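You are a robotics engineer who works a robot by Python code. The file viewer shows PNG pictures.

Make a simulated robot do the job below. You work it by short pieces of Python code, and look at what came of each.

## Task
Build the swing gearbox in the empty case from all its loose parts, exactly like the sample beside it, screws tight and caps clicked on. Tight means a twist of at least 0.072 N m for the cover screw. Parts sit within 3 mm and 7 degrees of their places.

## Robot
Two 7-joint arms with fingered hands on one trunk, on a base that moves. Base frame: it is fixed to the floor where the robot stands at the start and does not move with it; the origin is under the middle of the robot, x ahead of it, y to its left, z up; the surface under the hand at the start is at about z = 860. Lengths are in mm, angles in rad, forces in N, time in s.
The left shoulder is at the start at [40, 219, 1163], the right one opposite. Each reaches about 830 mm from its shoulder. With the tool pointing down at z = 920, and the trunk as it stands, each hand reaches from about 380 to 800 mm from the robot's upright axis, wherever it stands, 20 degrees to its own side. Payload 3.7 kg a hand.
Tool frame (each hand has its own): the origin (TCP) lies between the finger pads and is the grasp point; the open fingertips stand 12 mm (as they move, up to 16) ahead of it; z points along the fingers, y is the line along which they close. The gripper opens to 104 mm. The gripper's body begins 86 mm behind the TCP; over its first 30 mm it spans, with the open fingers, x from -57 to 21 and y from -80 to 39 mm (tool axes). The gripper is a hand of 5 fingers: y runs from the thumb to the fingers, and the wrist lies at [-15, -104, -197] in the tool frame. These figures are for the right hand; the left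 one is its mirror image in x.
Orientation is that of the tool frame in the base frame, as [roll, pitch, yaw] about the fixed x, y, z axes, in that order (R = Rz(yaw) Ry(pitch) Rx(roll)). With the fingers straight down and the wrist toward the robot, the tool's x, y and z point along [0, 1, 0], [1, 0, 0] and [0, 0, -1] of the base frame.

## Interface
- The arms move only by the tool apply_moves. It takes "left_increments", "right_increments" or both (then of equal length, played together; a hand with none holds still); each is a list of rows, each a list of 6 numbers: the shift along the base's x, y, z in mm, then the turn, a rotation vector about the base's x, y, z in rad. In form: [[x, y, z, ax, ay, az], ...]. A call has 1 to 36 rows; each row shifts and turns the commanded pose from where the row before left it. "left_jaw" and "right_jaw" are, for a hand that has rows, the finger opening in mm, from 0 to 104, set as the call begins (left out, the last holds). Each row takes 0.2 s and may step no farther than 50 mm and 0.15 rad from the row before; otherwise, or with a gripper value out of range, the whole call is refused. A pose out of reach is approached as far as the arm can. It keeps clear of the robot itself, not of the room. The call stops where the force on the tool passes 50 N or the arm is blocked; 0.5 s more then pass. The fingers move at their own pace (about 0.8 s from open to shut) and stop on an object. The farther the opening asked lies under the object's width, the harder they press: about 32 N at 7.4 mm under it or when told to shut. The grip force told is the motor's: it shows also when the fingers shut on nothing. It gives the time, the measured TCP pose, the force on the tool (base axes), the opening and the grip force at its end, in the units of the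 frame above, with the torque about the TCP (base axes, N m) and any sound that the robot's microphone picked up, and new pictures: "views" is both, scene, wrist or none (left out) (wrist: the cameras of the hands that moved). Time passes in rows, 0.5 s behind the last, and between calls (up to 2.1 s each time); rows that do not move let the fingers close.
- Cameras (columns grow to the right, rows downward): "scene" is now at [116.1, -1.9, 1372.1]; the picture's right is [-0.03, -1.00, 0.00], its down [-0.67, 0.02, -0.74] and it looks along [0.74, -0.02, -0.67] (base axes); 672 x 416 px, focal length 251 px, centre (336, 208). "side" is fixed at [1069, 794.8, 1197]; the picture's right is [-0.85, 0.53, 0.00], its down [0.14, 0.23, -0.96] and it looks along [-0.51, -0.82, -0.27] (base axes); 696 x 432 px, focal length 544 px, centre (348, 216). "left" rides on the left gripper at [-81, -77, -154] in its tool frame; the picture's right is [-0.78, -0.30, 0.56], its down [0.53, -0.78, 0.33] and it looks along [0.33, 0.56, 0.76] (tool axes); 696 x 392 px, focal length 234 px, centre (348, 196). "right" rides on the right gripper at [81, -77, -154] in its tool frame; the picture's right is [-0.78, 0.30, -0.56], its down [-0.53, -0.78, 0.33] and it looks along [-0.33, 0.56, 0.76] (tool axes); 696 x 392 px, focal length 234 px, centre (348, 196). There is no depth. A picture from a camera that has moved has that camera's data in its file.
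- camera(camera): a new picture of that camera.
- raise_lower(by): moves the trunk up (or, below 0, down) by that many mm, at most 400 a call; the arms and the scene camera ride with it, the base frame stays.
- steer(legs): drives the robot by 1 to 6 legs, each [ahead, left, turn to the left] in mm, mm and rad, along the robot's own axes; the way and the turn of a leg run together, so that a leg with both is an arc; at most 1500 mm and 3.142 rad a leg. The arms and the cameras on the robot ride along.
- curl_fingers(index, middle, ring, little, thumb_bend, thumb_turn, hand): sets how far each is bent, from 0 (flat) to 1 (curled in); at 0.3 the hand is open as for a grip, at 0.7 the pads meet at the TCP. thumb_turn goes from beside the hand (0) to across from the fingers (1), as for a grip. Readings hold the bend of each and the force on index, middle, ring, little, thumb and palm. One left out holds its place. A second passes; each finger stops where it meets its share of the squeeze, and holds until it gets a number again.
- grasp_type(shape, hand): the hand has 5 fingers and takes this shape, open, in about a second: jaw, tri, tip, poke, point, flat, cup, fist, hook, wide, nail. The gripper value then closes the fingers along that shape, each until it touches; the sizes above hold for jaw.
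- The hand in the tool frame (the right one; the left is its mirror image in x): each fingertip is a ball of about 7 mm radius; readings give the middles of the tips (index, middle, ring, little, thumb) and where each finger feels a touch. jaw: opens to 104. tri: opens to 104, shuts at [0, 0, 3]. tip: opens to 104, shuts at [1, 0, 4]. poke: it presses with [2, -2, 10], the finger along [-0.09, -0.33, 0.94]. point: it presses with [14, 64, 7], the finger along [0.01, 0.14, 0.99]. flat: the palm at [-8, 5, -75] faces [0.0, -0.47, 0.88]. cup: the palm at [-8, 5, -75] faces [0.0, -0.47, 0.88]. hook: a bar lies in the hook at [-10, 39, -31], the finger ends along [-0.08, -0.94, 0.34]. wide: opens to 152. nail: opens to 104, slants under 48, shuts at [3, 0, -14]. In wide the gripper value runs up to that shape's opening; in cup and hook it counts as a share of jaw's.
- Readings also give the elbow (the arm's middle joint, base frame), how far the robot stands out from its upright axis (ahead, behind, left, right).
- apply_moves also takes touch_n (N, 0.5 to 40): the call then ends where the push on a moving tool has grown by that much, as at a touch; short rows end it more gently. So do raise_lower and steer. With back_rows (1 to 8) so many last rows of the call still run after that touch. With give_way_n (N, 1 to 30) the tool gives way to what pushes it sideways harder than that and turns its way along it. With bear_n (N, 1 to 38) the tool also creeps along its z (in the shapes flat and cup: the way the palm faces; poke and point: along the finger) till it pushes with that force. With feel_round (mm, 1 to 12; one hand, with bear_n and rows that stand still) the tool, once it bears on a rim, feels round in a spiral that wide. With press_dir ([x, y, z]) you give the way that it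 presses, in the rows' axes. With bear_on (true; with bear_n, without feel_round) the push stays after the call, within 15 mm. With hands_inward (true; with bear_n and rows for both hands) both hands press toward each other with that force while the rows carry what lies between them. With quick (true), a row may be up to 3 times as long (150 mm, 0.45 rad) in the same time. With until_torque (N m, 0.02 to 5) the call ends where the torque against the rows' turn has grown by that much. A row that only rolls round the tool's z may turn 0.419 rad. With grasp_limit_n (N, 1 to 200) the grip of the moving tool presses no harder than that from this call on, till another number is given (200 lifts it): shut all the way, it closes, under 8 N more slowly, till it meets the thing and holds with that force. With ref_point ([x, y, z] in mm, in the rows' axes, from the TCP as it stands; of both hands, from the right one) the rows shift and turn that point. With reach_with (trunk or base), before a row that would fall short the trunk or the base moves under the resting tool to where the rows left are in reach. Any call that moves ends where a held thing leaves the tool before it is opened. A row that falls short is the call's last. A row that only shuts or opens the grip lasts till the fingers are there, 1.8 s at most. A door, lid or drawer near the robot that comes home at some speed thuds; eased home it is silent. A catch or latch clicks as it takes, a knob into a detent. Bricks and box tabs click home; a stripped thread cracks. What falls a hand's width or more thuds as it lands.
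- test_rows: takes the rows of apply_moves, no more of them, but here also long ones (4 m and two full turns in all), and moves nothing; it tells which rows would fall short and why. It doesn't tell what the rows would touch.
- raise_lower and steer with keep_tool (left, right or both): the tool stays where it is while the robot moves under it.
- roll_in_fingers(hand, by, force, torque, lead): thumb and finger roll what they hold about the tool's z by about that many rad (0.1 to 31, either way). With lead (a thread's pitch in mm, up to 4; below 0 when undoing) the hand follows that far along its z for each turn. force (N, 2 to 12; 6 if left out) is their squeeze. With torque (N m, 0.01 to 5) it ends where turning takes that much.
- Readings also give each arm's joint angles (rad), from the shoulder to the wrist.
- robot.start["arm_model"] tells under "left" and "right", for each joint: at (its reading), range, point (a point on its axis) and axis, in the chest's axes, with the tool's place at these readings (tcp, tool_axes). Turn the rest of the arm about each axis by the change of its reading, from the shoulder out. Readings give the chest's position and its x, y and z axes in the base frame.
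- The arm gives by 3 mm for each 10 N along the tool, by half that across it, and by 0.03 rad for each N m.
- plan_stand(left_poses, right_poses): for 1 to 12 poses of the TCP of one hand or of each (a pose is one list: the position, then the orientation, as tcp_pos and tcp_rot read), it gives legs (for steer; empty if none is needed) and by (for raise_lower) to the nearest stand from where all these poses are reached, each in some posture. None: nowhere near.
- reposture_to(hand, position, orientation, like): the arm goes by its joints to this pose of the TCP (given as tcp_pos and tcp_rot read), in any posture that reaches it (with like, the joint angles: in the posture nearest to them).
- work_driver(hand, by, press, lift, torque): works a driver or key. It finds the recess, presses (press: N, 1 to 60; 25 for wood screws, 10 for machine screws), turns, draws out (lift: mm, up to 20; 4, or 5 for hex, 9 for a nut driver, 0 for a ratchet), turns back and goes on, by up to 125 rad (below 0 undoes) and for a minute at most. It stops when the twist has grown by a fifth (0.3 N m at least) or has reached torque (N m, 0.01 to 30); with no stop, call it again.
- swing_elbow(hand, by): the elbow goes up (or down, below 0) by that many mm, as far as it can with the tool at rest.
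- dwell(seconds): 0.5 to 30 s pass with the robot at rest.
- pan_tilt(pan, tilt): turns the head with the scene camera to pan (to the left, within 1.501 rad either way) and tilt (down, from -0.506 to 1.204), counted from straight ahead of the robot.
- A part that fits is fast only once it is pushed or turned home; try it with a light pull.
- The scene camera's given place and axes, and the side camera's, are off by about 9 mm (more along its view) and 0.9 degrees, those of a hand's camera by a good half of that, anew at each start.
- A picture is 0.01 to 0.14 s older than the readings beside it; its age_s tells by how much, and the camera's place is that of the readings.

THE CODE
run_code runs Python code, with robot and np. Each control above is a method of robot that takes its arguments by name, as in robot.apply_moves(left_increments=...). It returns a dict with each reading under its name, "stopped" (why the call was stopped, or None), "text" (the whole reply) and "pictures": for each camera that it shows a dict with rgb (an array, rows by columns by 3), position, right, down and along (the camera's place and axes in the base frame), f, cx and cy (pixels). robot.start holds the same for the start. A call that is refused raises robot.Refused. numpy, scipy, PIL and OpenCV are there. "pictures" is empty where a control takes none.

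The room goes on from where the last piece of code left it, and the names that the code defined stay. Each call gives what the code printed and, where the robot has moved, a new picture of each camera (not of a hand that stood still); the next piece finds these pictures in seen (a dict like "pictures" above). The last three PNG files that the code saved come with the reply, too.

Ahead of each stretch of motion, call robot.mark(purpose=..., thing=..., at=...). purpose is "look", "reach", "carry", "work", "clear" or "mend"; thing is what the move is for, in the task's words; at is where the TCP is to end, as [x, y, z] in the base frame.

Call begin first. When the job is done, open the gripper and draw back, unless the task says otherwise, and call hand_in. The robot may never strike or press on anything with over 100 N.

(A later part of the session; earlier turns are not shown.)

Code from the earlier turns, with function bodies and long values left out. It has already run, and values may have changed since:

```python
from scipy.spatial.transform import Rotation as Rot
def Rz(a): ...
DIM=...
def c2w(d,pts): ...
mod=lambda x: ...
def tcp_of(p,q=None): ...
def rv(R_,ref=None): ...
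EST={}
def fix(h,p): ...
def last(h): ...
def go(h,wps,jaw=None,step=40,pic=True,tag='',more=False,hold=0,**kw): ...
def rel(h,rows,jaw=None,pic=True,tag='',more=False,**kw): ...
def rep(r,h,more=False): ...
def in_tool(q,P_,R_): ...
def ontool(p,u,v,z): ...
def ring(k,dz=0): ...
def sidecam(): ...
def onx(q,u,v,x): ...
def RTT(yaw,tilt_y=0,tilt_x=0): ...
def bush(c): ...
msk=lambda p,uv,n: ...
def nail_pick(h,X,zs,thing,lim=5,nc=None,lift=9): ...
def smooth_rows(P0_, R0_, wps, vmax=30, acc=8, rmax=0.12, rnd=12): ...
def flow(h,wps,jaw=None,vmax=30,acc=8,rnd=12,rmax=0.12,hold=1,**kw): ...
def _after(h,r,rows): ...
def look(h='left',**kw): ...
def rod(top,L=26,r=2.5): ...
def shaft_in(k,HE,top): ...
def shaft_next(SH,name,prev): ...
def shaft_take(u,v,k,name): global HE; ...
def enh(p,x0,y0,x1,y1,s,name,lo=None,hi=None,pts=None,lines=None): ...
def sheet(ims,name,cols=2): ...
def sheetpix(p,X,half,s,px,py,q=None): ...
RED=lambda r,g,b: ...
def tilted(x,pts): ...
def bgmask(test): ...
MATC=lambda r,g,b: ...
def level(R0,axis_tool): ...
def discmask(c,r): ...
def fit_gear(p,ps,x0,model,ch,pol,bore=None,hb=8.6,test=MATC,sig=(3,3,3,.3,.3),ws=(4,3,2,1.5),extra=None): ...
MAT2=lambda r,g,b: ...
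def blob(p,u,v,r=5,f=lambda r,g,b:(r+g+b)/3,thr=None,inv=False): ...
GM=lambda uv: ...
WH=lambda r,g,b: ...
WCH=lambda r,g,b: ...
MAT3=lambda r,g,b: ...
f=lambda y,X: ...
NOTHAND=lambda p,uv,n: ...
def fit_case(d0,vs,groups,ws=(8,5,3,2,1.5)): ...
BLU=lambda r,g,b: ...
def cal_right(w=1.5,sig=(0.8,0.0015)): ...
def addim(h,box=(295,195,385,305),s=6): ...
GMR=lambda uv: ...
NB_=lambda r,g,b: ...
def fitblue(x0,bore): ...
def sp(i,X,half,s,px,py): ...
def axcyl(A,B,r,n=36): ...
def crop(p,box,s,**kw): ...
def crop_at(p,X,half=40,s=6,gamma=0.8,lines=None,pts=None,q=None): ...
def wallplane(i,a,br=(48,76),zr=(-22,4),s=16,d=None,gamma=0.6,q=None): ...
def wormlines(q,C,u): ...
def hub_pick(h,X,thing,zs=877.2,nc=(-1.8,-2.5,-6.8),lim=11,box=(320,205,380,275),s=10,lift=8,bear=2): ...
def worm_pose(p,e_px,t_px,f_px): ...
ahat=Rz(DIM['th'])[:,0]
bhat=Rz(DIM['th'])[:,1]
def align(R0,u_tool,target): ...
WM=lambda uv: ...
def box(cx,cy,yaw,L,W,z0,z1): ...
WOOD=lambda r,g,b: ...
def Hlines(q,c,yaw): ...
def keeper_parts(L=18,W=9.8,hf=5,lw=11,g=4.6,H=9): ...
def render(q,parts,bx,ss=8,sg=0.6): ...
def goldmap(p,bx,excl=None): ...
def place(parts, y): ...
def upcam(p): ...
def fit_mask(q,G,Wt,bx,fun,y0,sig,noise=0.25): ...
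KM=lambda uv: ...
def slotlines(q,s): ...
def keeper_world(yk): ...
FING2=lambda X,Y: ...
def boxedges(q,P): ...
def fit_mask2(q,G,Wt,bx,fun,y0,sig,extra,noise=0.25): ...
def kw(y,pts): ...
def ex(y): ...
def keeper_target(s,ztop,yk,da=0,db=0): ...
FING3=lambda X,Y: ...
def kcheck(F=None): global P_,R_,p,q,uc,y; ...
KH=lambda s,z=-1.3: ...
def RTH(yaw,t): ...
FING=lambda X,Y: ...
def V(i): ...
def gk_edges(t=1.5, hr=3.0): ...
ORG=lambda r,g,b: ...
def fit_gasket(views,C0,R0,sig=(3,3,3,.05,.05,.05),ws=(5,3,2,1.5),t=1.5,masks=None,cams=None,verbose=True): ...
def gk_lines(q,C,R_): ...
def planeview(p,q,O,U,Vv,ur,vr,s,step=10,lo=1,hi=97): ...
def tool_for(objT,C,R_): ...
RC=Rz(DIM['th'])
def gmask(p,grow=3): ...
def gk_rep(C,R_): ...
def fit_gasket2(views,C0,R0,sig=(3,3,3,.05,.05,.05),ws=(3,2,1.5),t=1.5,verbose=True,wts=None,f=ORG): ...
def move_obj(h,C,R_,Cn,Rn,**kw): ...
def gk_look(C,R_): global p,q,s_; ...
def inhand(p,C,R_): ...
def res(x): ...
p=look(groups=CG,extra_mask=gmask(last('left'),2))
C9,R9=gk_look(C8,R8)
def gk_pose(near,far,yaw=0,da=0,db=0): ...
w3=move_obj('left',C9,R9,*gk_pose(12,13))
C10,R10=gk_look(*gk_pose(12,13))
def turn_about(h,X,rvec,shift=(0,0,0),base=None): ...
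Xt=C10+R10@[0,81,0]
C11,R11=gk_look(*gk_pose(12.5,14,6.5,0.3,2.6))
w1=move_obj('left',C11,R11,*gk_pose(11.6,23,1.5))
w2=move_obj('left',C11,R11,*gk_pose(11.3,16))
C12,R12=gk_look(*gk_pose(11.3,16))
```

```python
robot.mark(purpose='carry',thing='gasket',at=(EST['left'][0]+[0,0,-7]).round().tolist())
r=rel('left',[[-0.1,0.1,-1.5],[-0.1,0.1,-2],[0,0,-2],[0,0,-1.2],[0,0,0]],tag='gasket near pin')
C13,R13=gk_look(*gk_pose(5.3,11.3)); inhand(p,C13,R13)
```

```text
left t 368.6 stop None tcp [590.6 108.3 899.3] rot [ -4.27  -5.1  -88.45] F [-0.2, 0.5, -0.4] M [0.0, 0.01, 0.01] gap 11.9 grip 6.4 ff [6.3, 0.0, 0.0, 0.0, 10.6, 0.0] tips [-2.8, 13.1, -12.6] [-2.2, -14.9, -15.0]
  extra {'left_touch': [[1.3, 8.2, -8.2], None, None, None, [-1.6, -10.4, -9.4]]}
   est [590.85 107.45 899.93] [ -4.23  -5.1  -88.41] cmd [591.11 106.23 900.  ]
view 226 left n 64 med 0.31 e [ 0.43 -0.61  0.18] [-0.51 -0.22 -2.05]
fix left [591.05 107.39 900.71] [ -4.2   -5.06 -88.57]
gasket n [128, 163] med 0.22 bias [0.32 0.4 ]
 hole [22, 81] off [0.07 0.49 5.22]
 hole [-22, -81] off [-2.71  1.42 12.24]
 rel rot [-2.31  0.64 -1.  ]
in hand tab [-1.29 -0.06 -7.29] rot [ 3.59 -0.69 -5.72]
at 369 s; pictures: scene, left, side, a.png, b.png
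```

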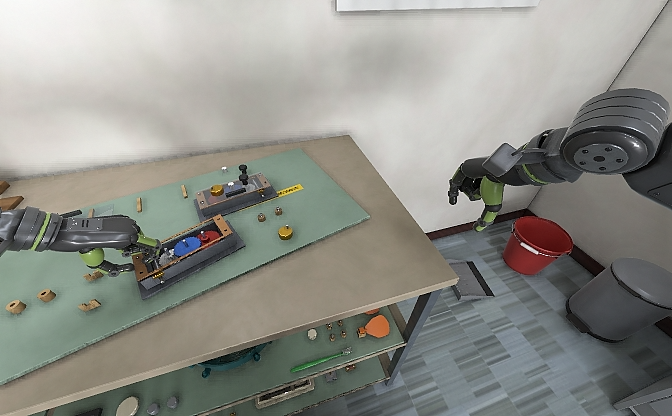

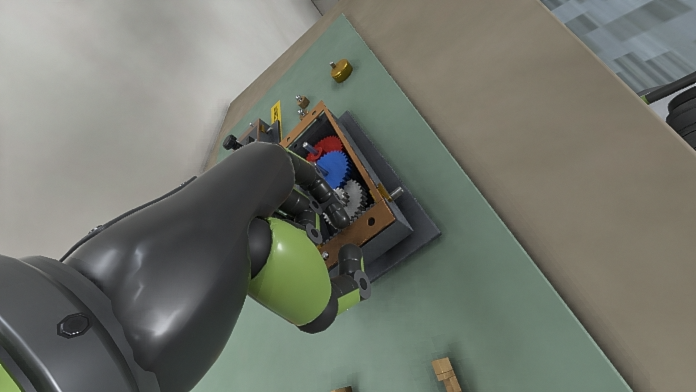

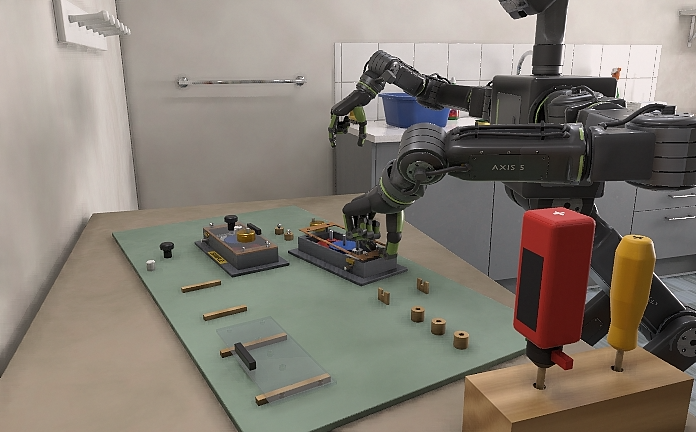

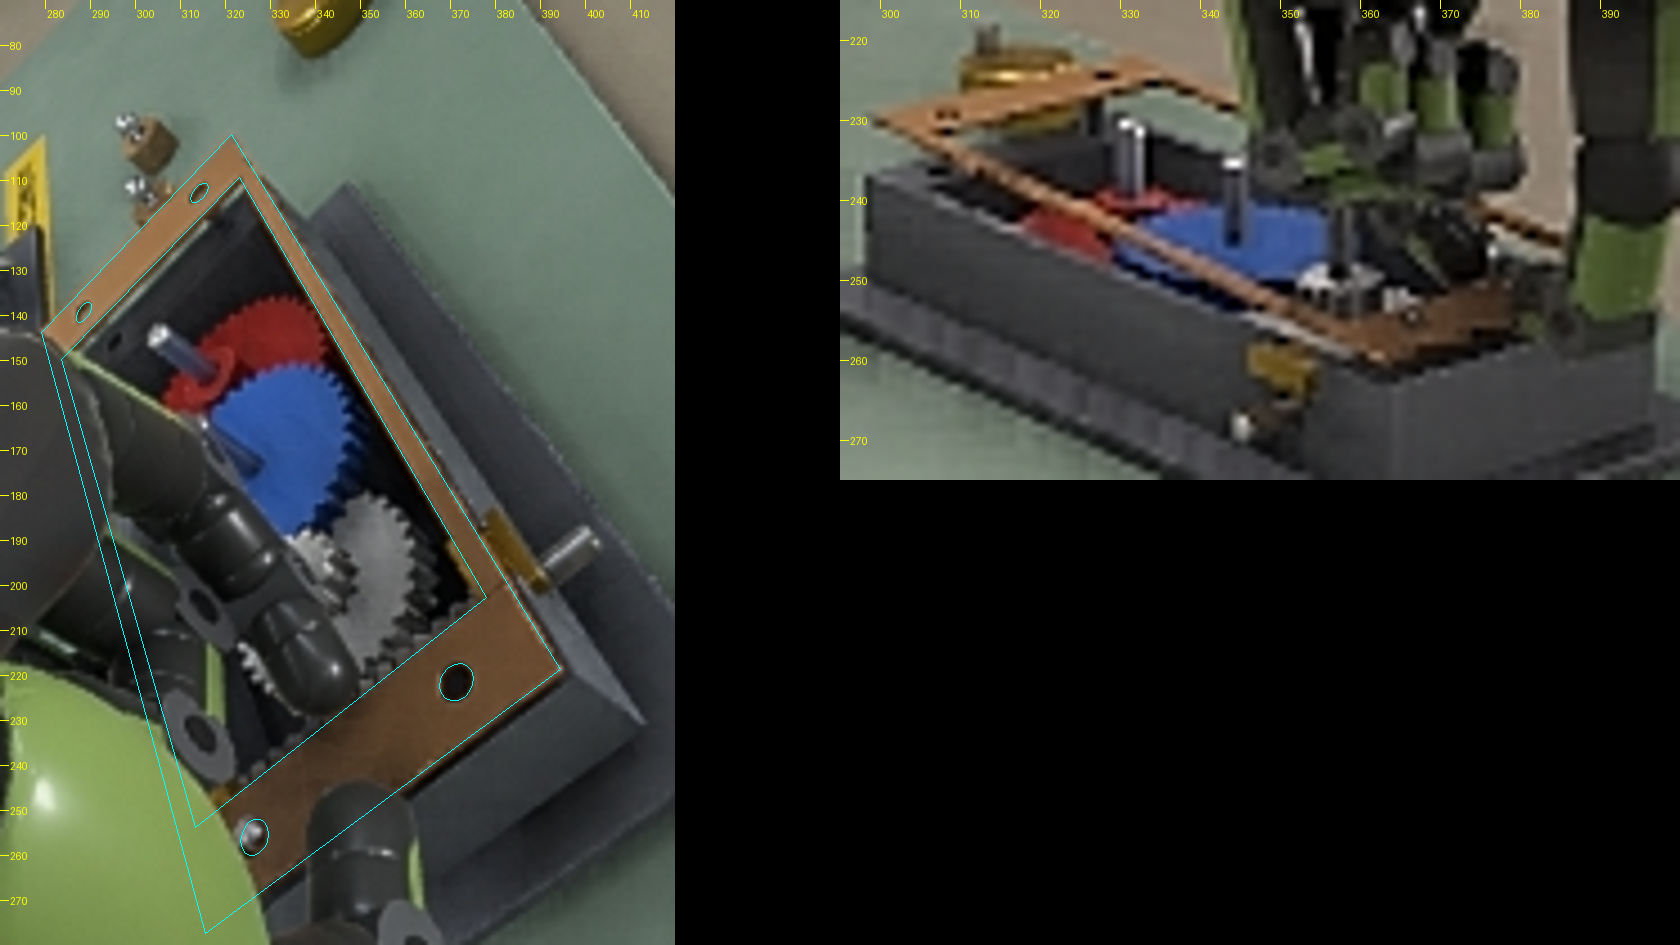

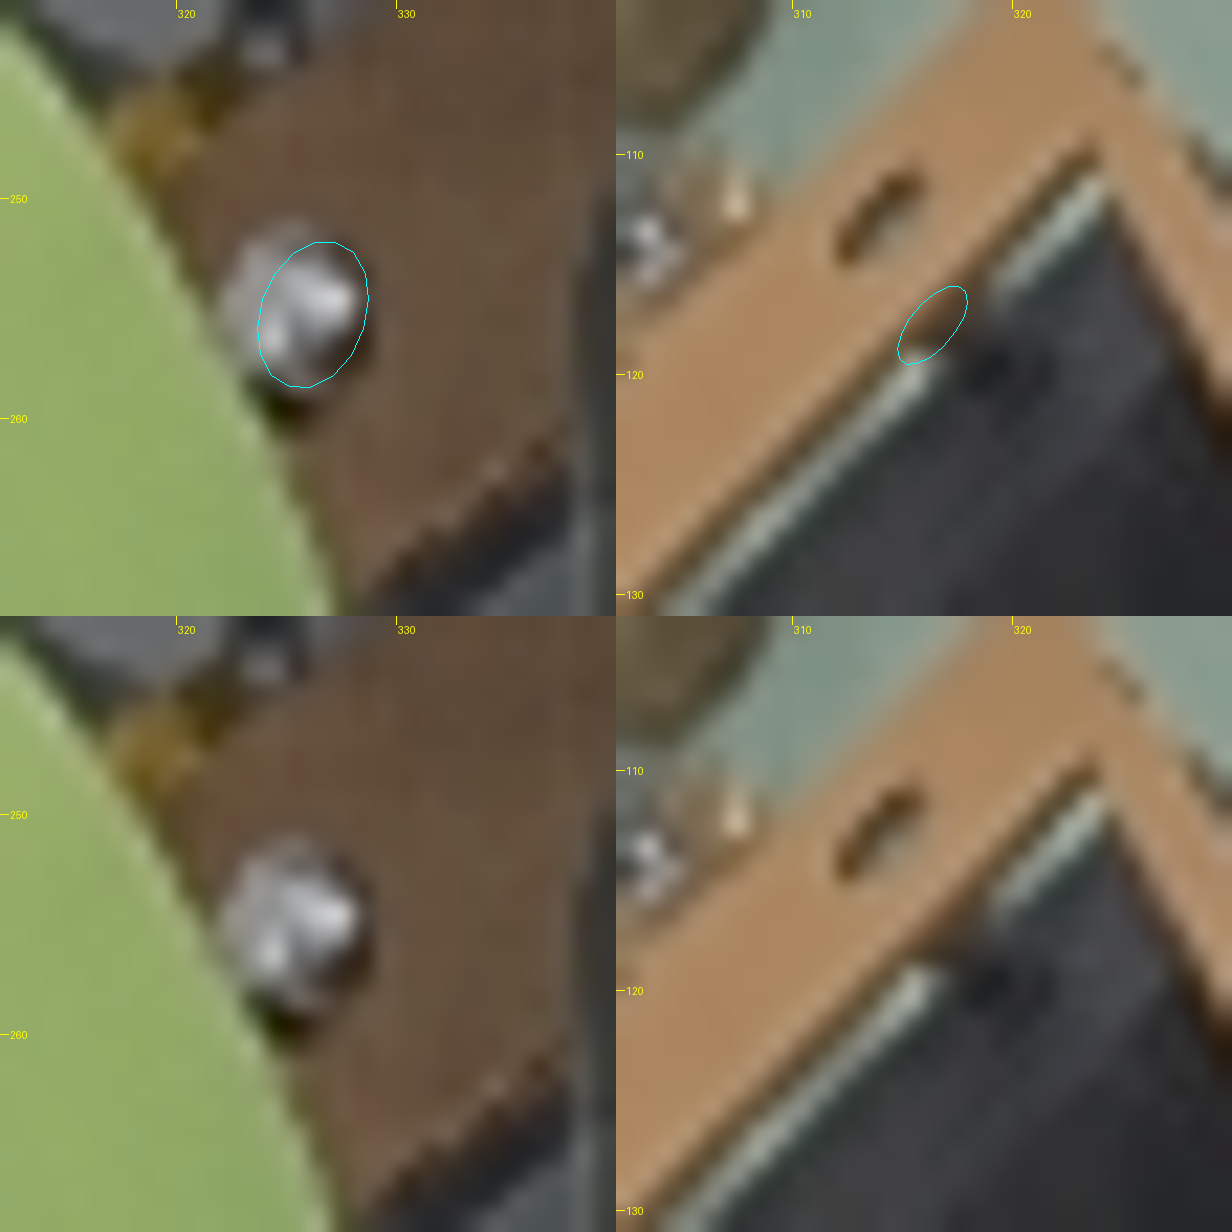

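```python
Xn=c2w(DIM,[22,81,5]).ravel()
w=turn_about('left',Xn,np.radians(0.6)*ahat+[0,0,np.radians(0.15)],-0.85*bhat+[0,0,-0.3])
r=flow('left',[w],vmax=3,acc=1,rmax=0.02,rnd=1,tag='gasket far hover')
C14,R14=gk_look(*gk_pose(5,10.5)); inhand(p,C14,R14)
```

```text
rows 3
left t 369.3 stop None tcp [590.1 106.8 898.8] rot [ -3.69  -4.51 -88.52] F [-0.2, -0.8, -0.3] M [-0.01, 0.02, -0.01] gap 11.9 grip 5.7 ff [6.1, 0.0, 0.0, 0.0, 10.8, 0.1] tips [-2.8, 13.1, -12.6] [-2.2, -14.9, -15.0]
  extra {'left_touch': [[1.0, 7.9, -8.6], None, None, None, [-1.9, -9.6, -8.7]]}
   est [590.94 106.62 899.78] [ -3.72  -4.52 -88.44] cmd [591.17 106.55 900.41]
view 228 left n 58 med 0.37 e [-0.48 -0.11 -0.05] [-0.16  0.37 -2.32]
fix left [590.74 106.24 899.86] [ -3.7   -4.49 -88.49]
gasket n [125, 159] med 0.2 bias [0.33 0.43]
 hole [22, 81] off [-0.33 -0.81  4.18]
 hole [-22, -81] off [-2.97  0.03  9.7 ]
 rel rot [-1.7   0.93 -0.95]
in hand tab [-1.2   0.07 -7.2 ] rot [ 3.51 -1.02 -5.69]
at 369 s; pictures: scene, side, a.png, b.png
```

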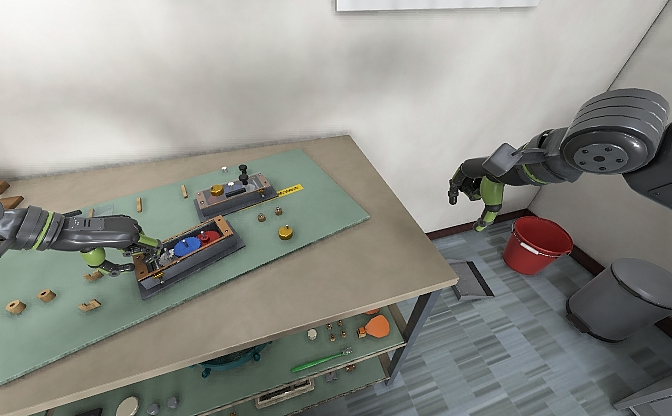

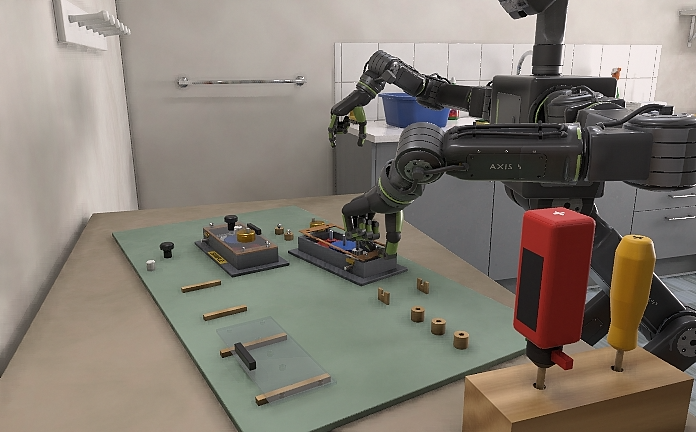

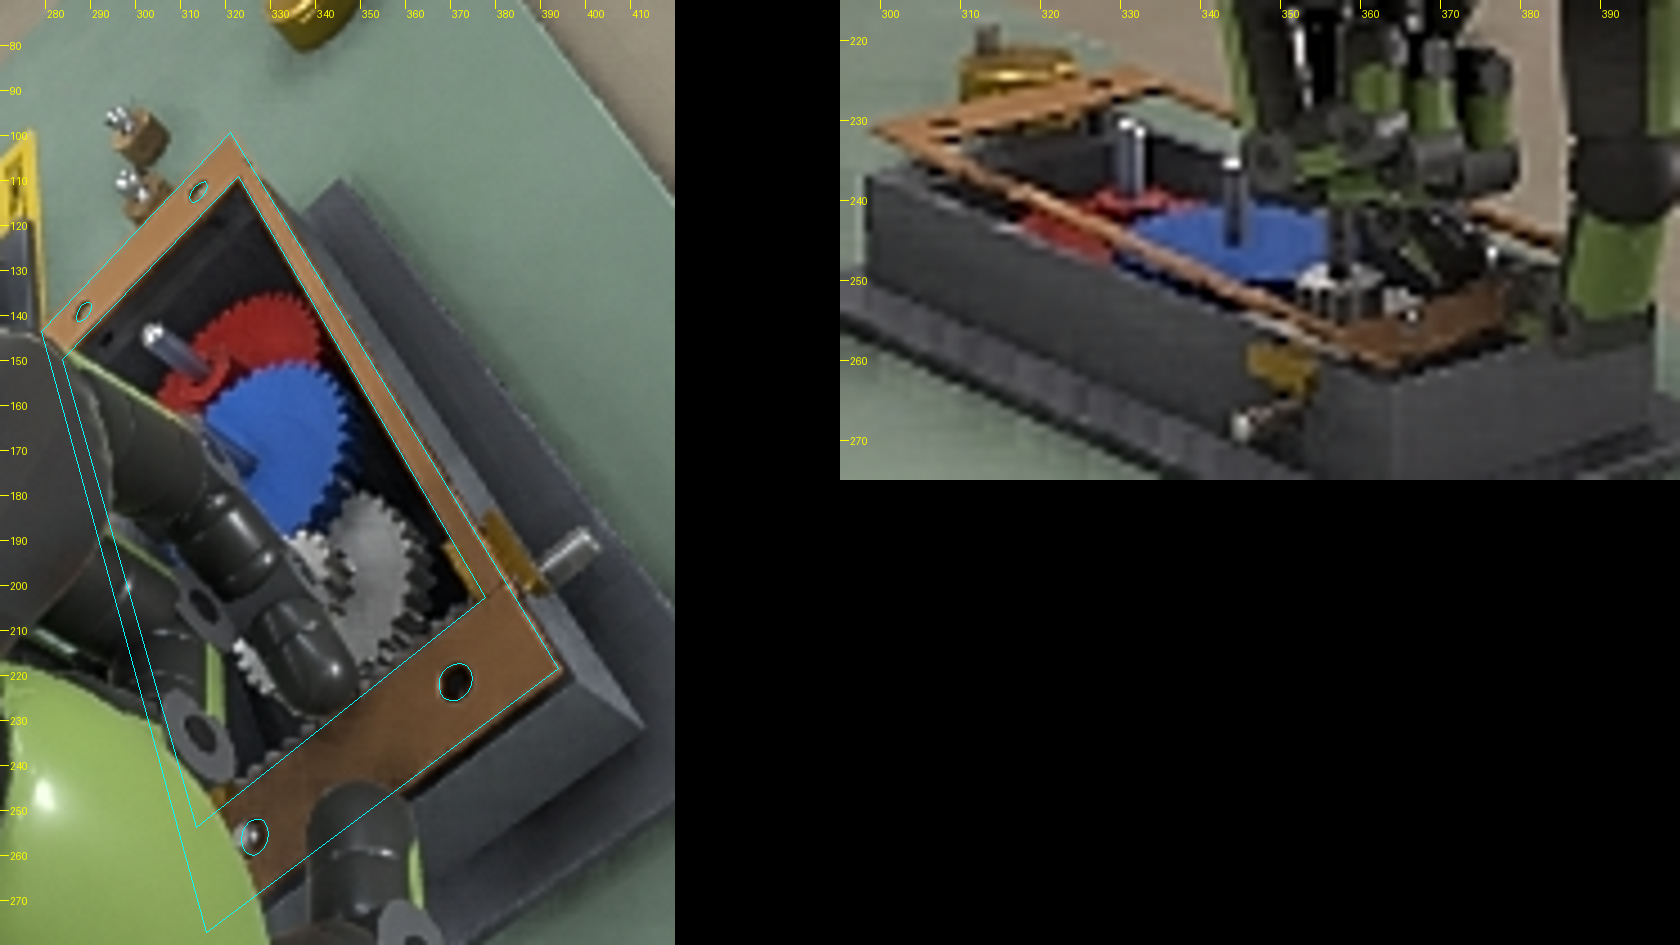

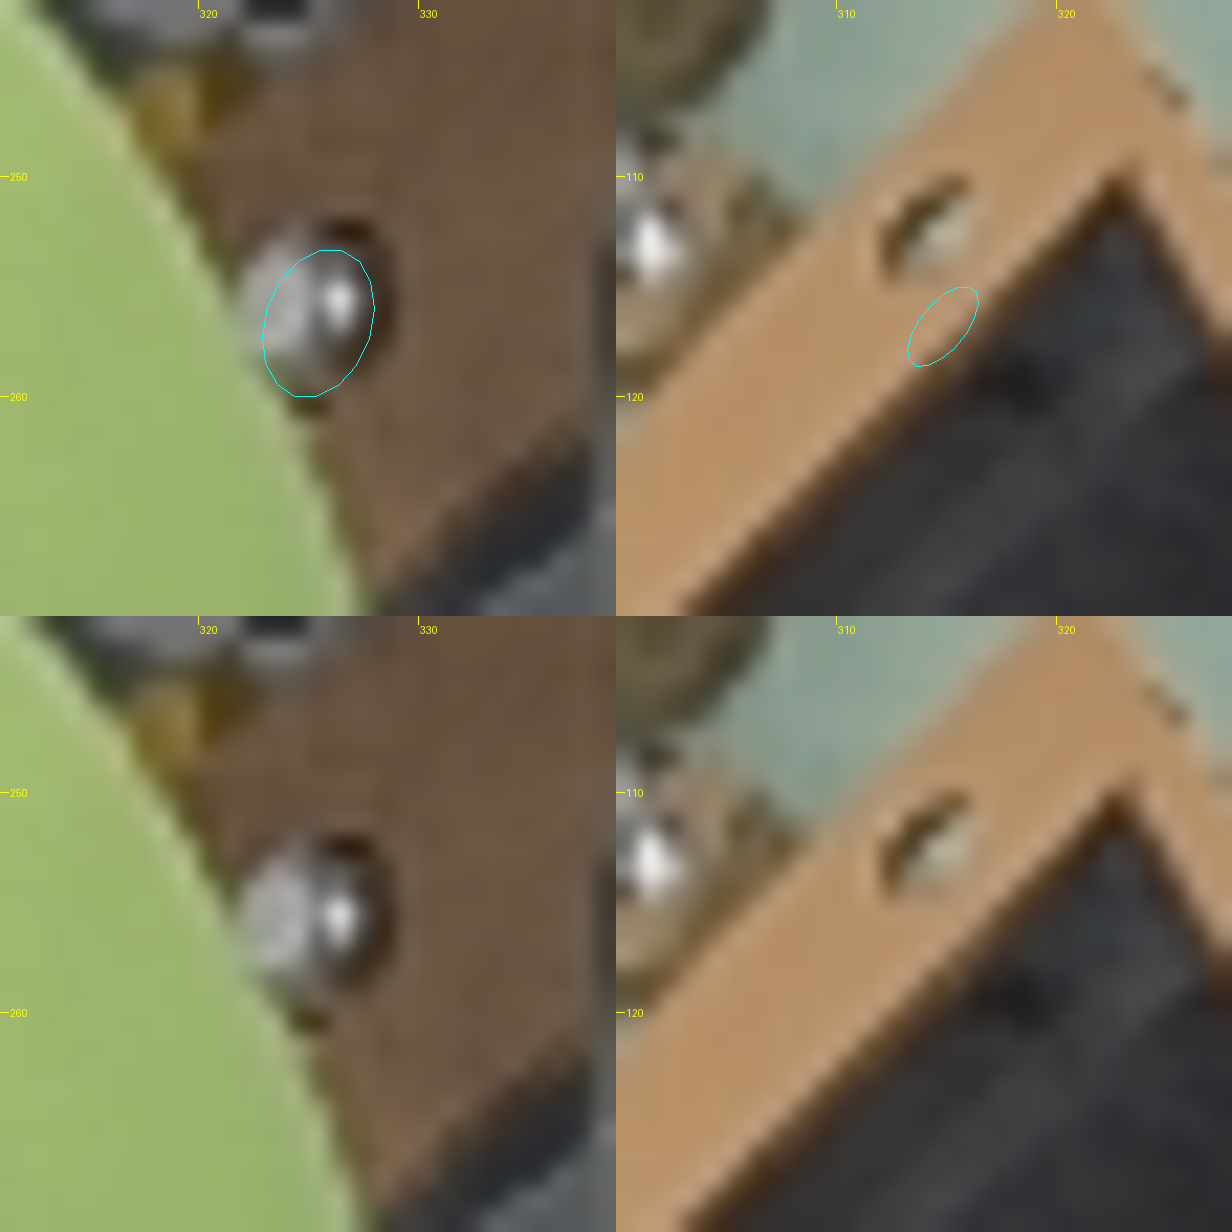

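```python
w1=turn_about('left',Xn,[0,0,np.radians(1.05)],0.2*bhat+0.15*ahat); w2=turn_about('left',Xn,np.radians(1.7)*ahat-np.radians(0.6)*bhat,0.2*bhat,base=w1)
rows=smooth_rows(*EST['left'],[w1],3,1.2,0.015,1)+[[0]*6]+smooth_rows(*w1,[w2],3,1.5,0.015,1)+[[0]*6]
r=rel('left',rows,tag='gasket far down')
C15,R15=gk_look(*gk_pose(4.2,5)); inhand(p,C15,R15)
```

```text
left t 371.2 stop None tcp [590.5 107.2 898.5] rot [ -2.15  -3.34 -87.64] F [-0.7, 0.5, 0.2] M [0.01, -0.03, -0.03] gap 12.0 grip 6.1 ff [6.3, 0.1, 0.1, 0.0, 12.1, 0.0] tips [-2.8, 13.4, -14.2] [-2.2, -14.9, -15.0]
  extra {'left_touch': [[0.8, 6.9, -7.7], None, None, None, [-2.5, -9.7, -7.9]]}
   est [590.61 106.85 899.69] [ -2.08  -3.36 -87.58] cmd [590.95 106.47 899.6 ]
view 230 left n 60 med 0.32 e [ 0.77 -0.52 -1.99] [ 1.13  0.8  -0.46]
fix left [590.9  106.62 898.85] [ -2.13  -3.19 -87.66]
gasket n [127, 154] med 0.23 bias [0.37 0.38]
 hole [22, 81] off [-0.44  0.19  4.11]
 hole [-22, -81] off [-0.6   0.26  6.87]
 rel rot [-0.84  0.52 -0.06]
in hand tab [-1.51 -0.37 -8.  ] rot [ 2.58 -0.91 -5.69]
at 371 s; pictures: scene, side, a.png, b.png
```

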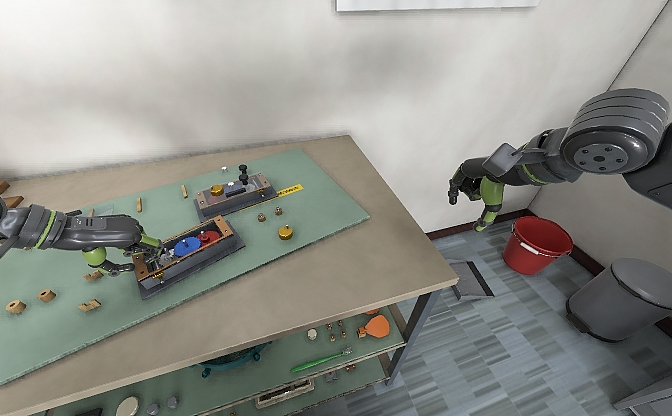

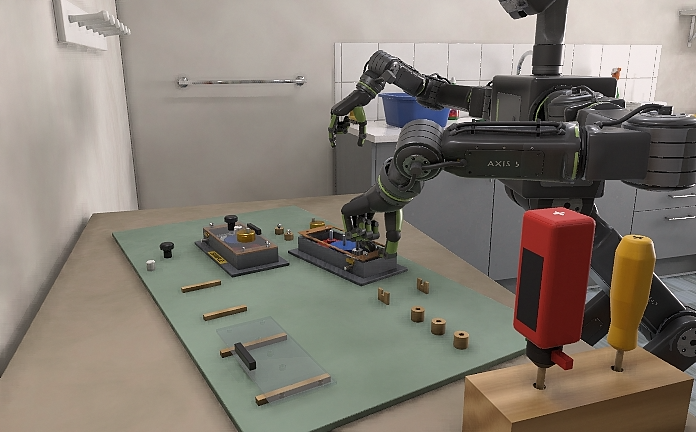

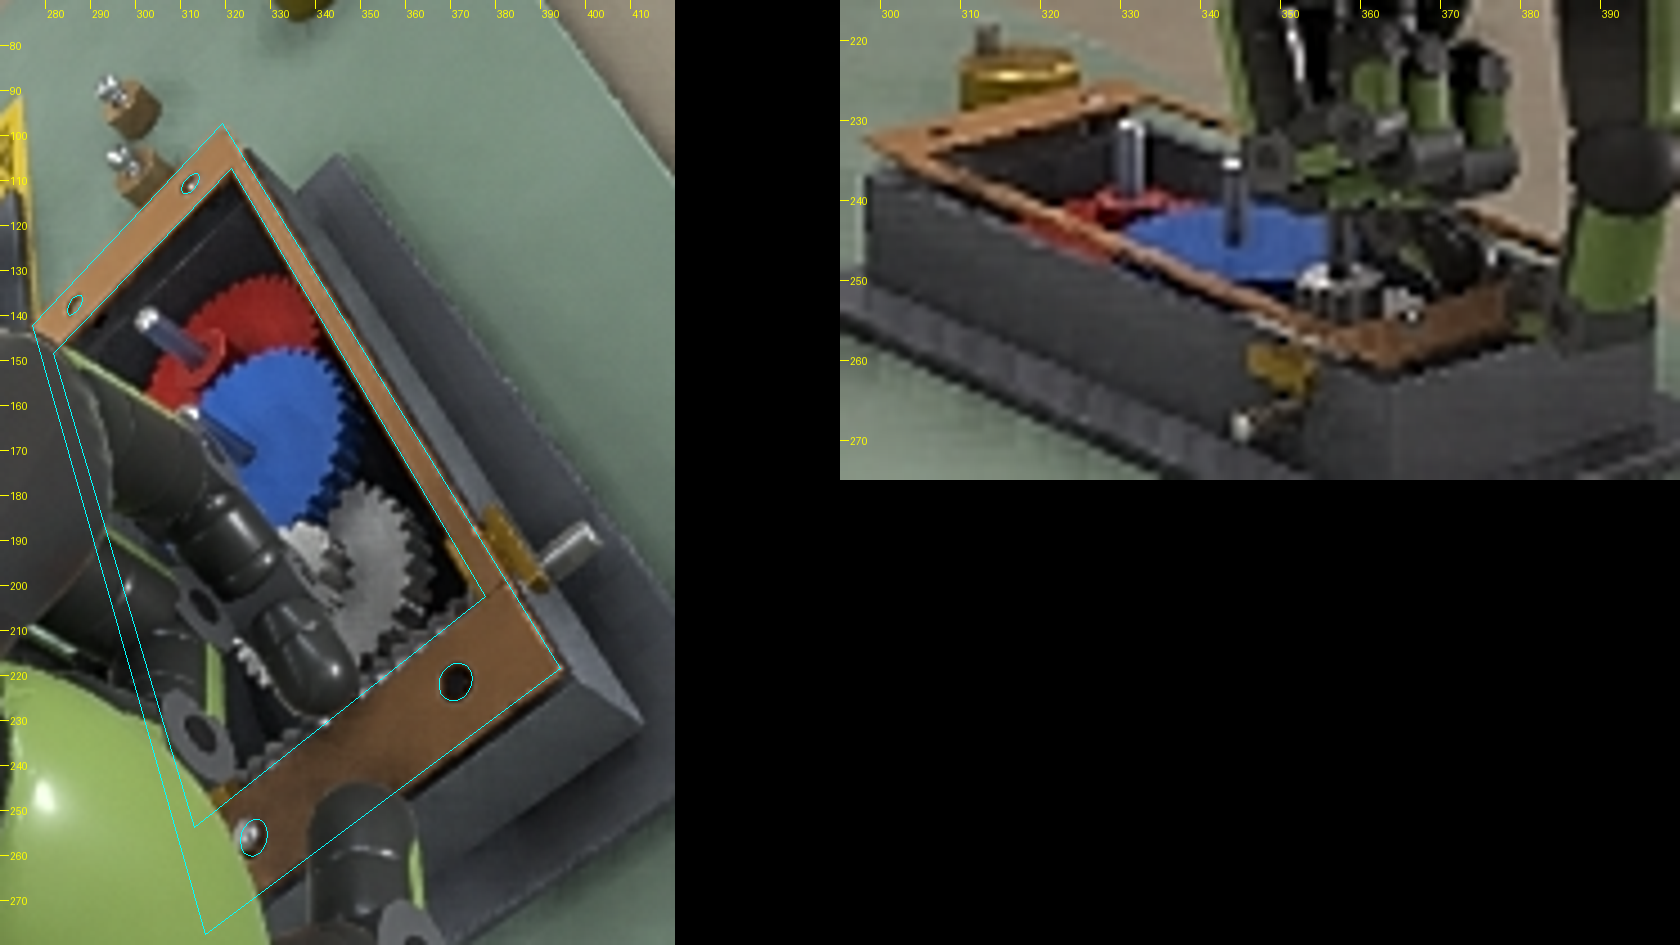

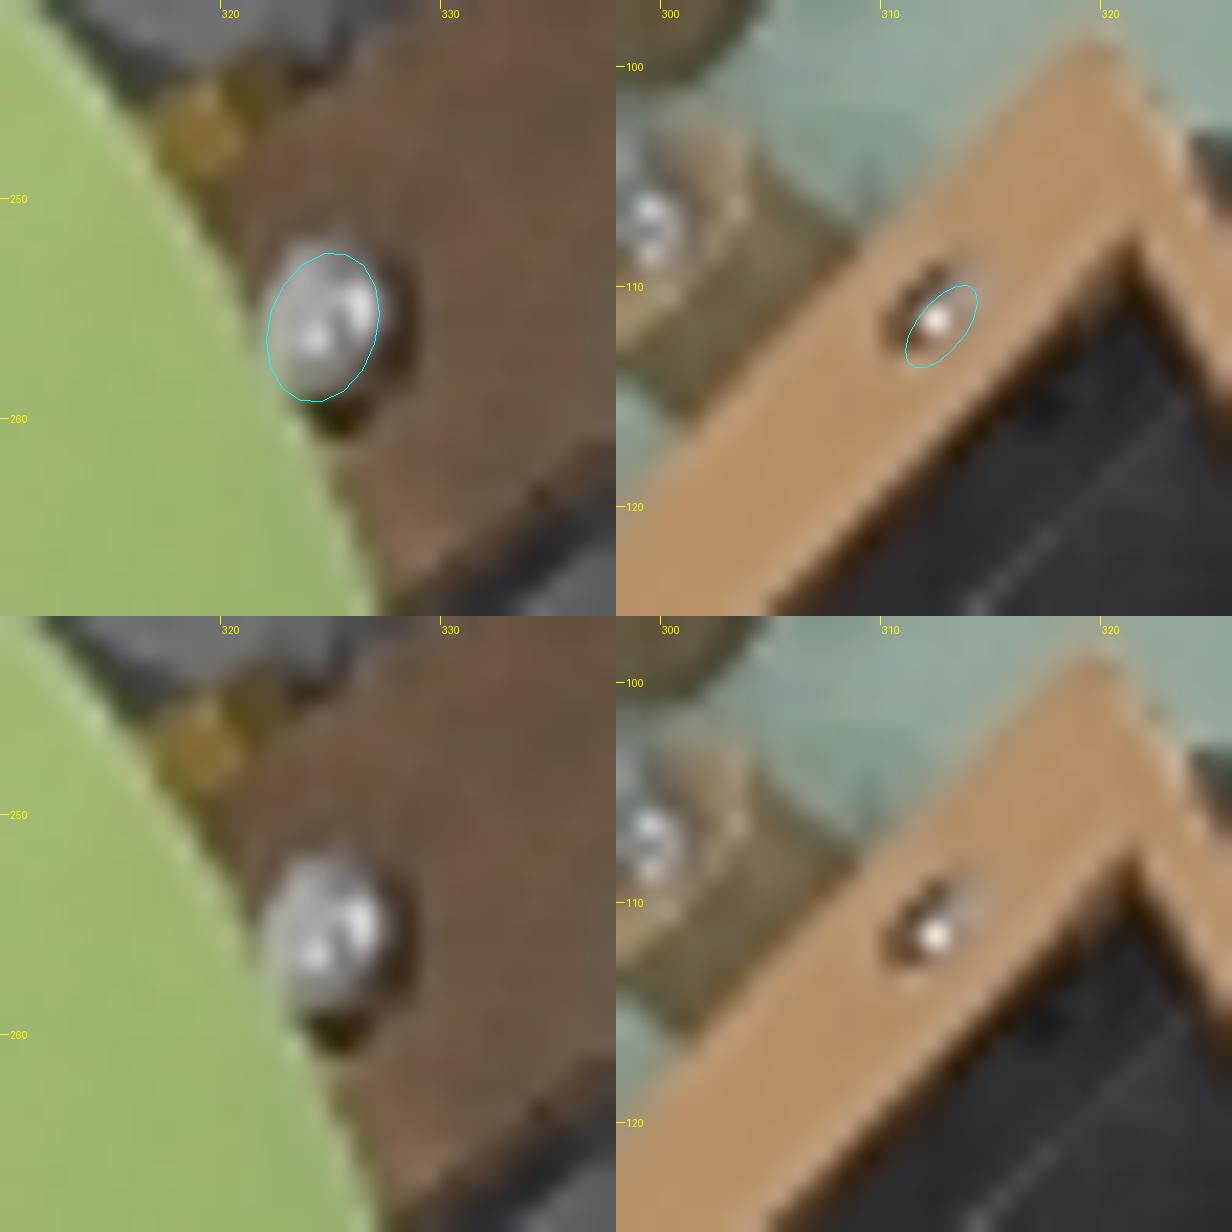

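```python
w1=turn_about('left',Xn,[0,0,np.radians(0.2)]+np.radians(0.7)*ahat,0.25*ahat+[0,0,-1.6])
r=flow('left',[w1],vmax=1.5,acc=0.7,rmax=0.008,rnd=1,tag='gasket down')
C16,R16=gk_look(*gk_pose(2.5,3.5)); inhand(p,C16,R16)
```

```text
rows 4
left t 372.1 stop None tcp [591.3 108.  897.2] rot [ -1.69  -3.15 -87.13] F [-0.7, 0.3, 0.0] M [0.0, 0.03, 0.0] gap 12.0 grip 6.1 ff [6.4, 0.0, 0.1, 0.0, 12.6, 0.0] tips [-2.8, 13.4, -14.2] [-2.2, -14.9, -15.0]
  extra {'left_touch': [[1.1, 6.7, -7.8], None, None, None, [-1.5, -10.0, -8.2]]}
   est [591.09 106.8  897.47] [ -1.61  -2.91 -87.26] cmd [591.14 106.67 897.24]
view 232 left n 60 med 0.45 e [ 0.51 -0.3  -0.86] [ 0.21  0.43 -0.49]
fix left [591.23 105.47 897.14] [ -1.47  -3.07 -87.14]
gasket n [125, 156] med 0.21 bias [0.37 0.43]
 hole [22, 81] off [-0.58  0.17  3.78]
 hole [-22, -81] off [-0.65  0.2   5.56]
 rel rot [-0.63  0.02 -0.02]
in hand tab [-1.87 -1.5  -9.26] rot [ 2.35 -0.81 -5.18]
at 372 s; pictures: scene, side, a.png, b.png
```

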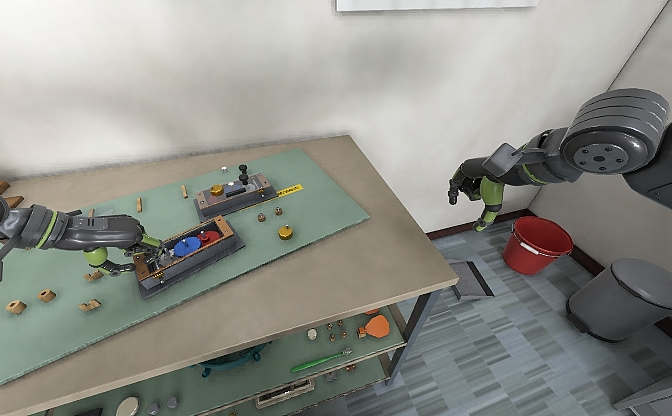

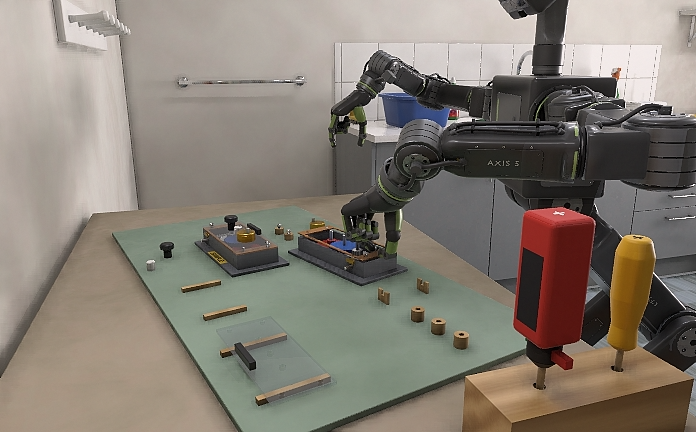

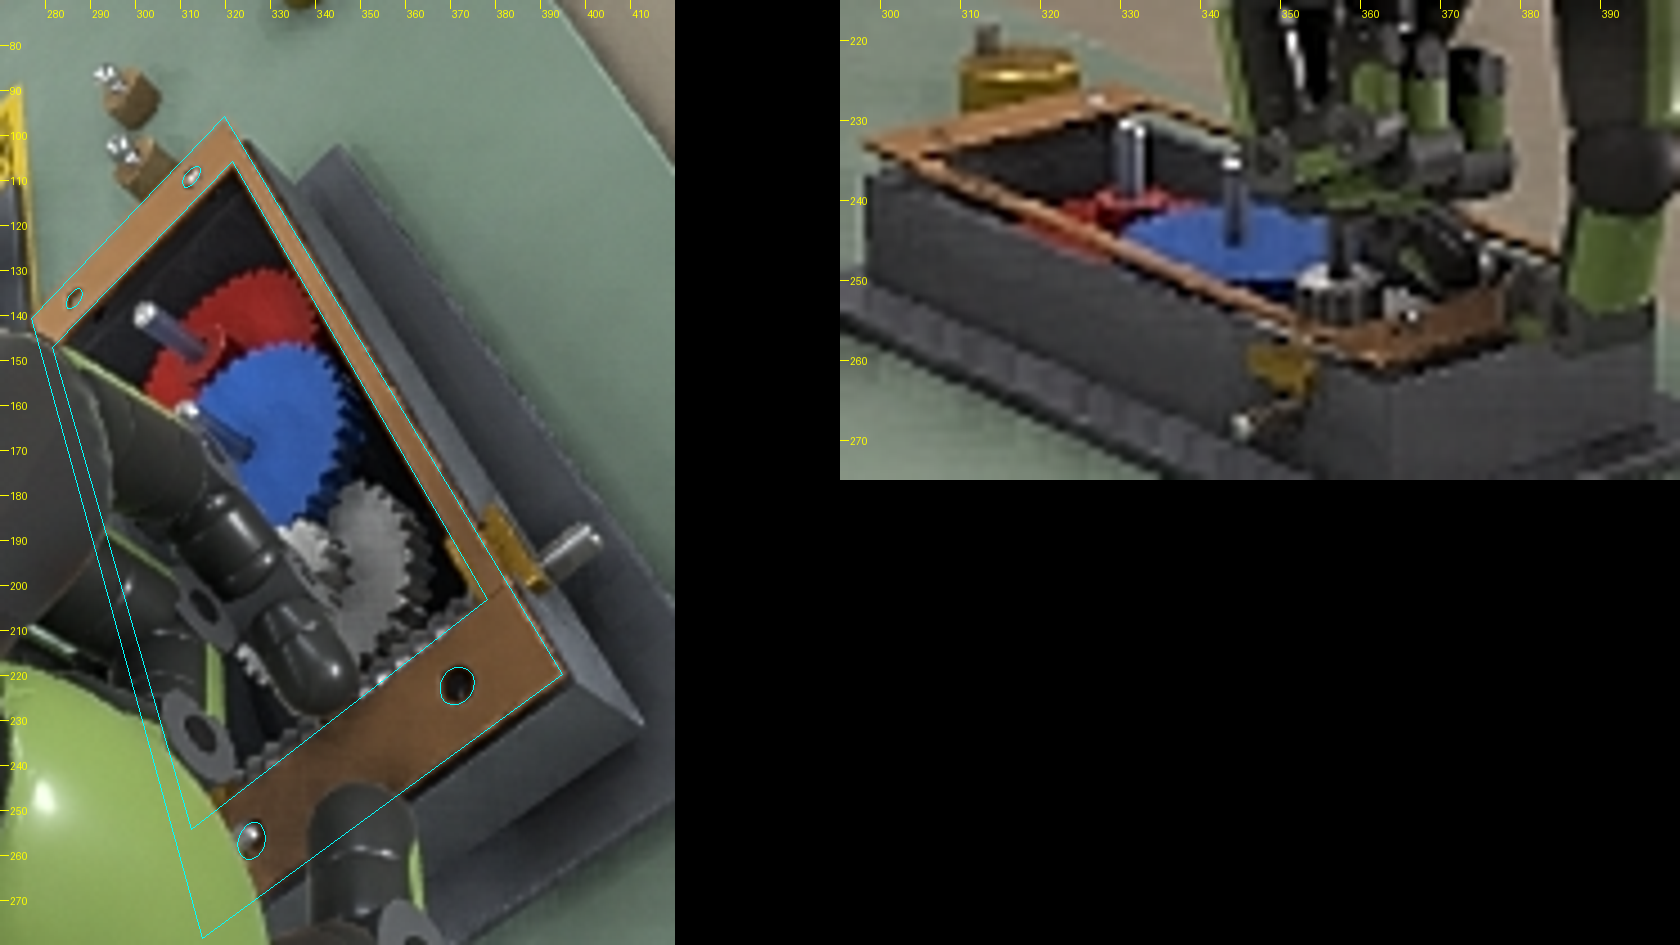

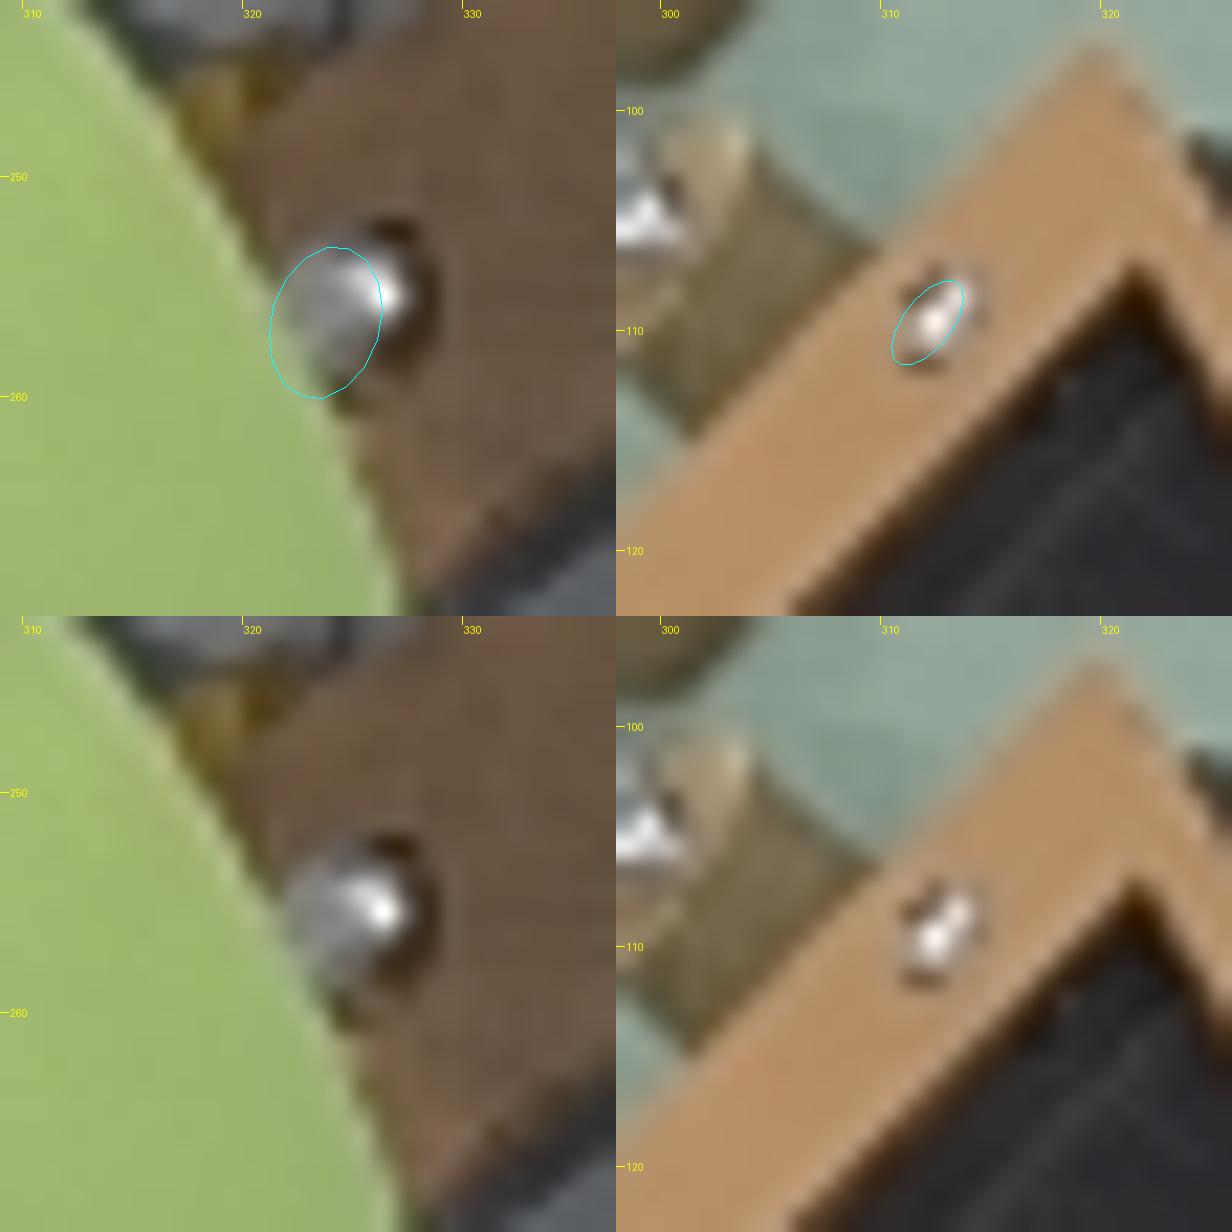

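```python
robot.mark(purpose='clear',thing='gasket',at=[591,108,935])
r=rel('left',[[0,0,0],[0,0,0],[0,0,0],[0,0.3,1.5],[0,0.5,5],[0,0.5,10],[0,0.5,12],[0,0,8]],jaw=21,grasp_limit_n=20,tag='gasket released')
C17,R17=gk_look(*gk_pose(0.5,0.5))
```

```text
left t 374.8 stop None tcp [590.3 107.8 933. ] rot [ -1.69  -3.15 -87.13] F [-0.7, 0.0, -0.3] M [-0.01, 0.01, 0.01] gap 20.8 grip 0.1 ff [0.1, 0.1, 0.0, 0.1, 0.0, 0.0] tips [-2.7, 18.0, -13.0] [-2.6, -18.9, -14.2]
   est [590.36 107.26 933.43] [ -1.65  -3.09 -87.12] cmd [591.23 107.27 933.64]
view 234 left n 52 med 0.37 e [ 1.71  0.68 -0.04] [ 0.5  -1.04  1.93]
fix left [591.26 107.61 933.6 ] [ -1.78  -3.09 -86.96]
gasket n [139, 228] med 0.2 bias [0.25 0.4 ]
 hole [22, 81] off [ 0.2  -0.28  0.62]
 hole [-22, -81] off [ 0.46 -0.35  0.58]
 rel rot [-0.01 -0.07  0.09]
at 375 s; pictures: scene, left, side, a.png, b.png
```

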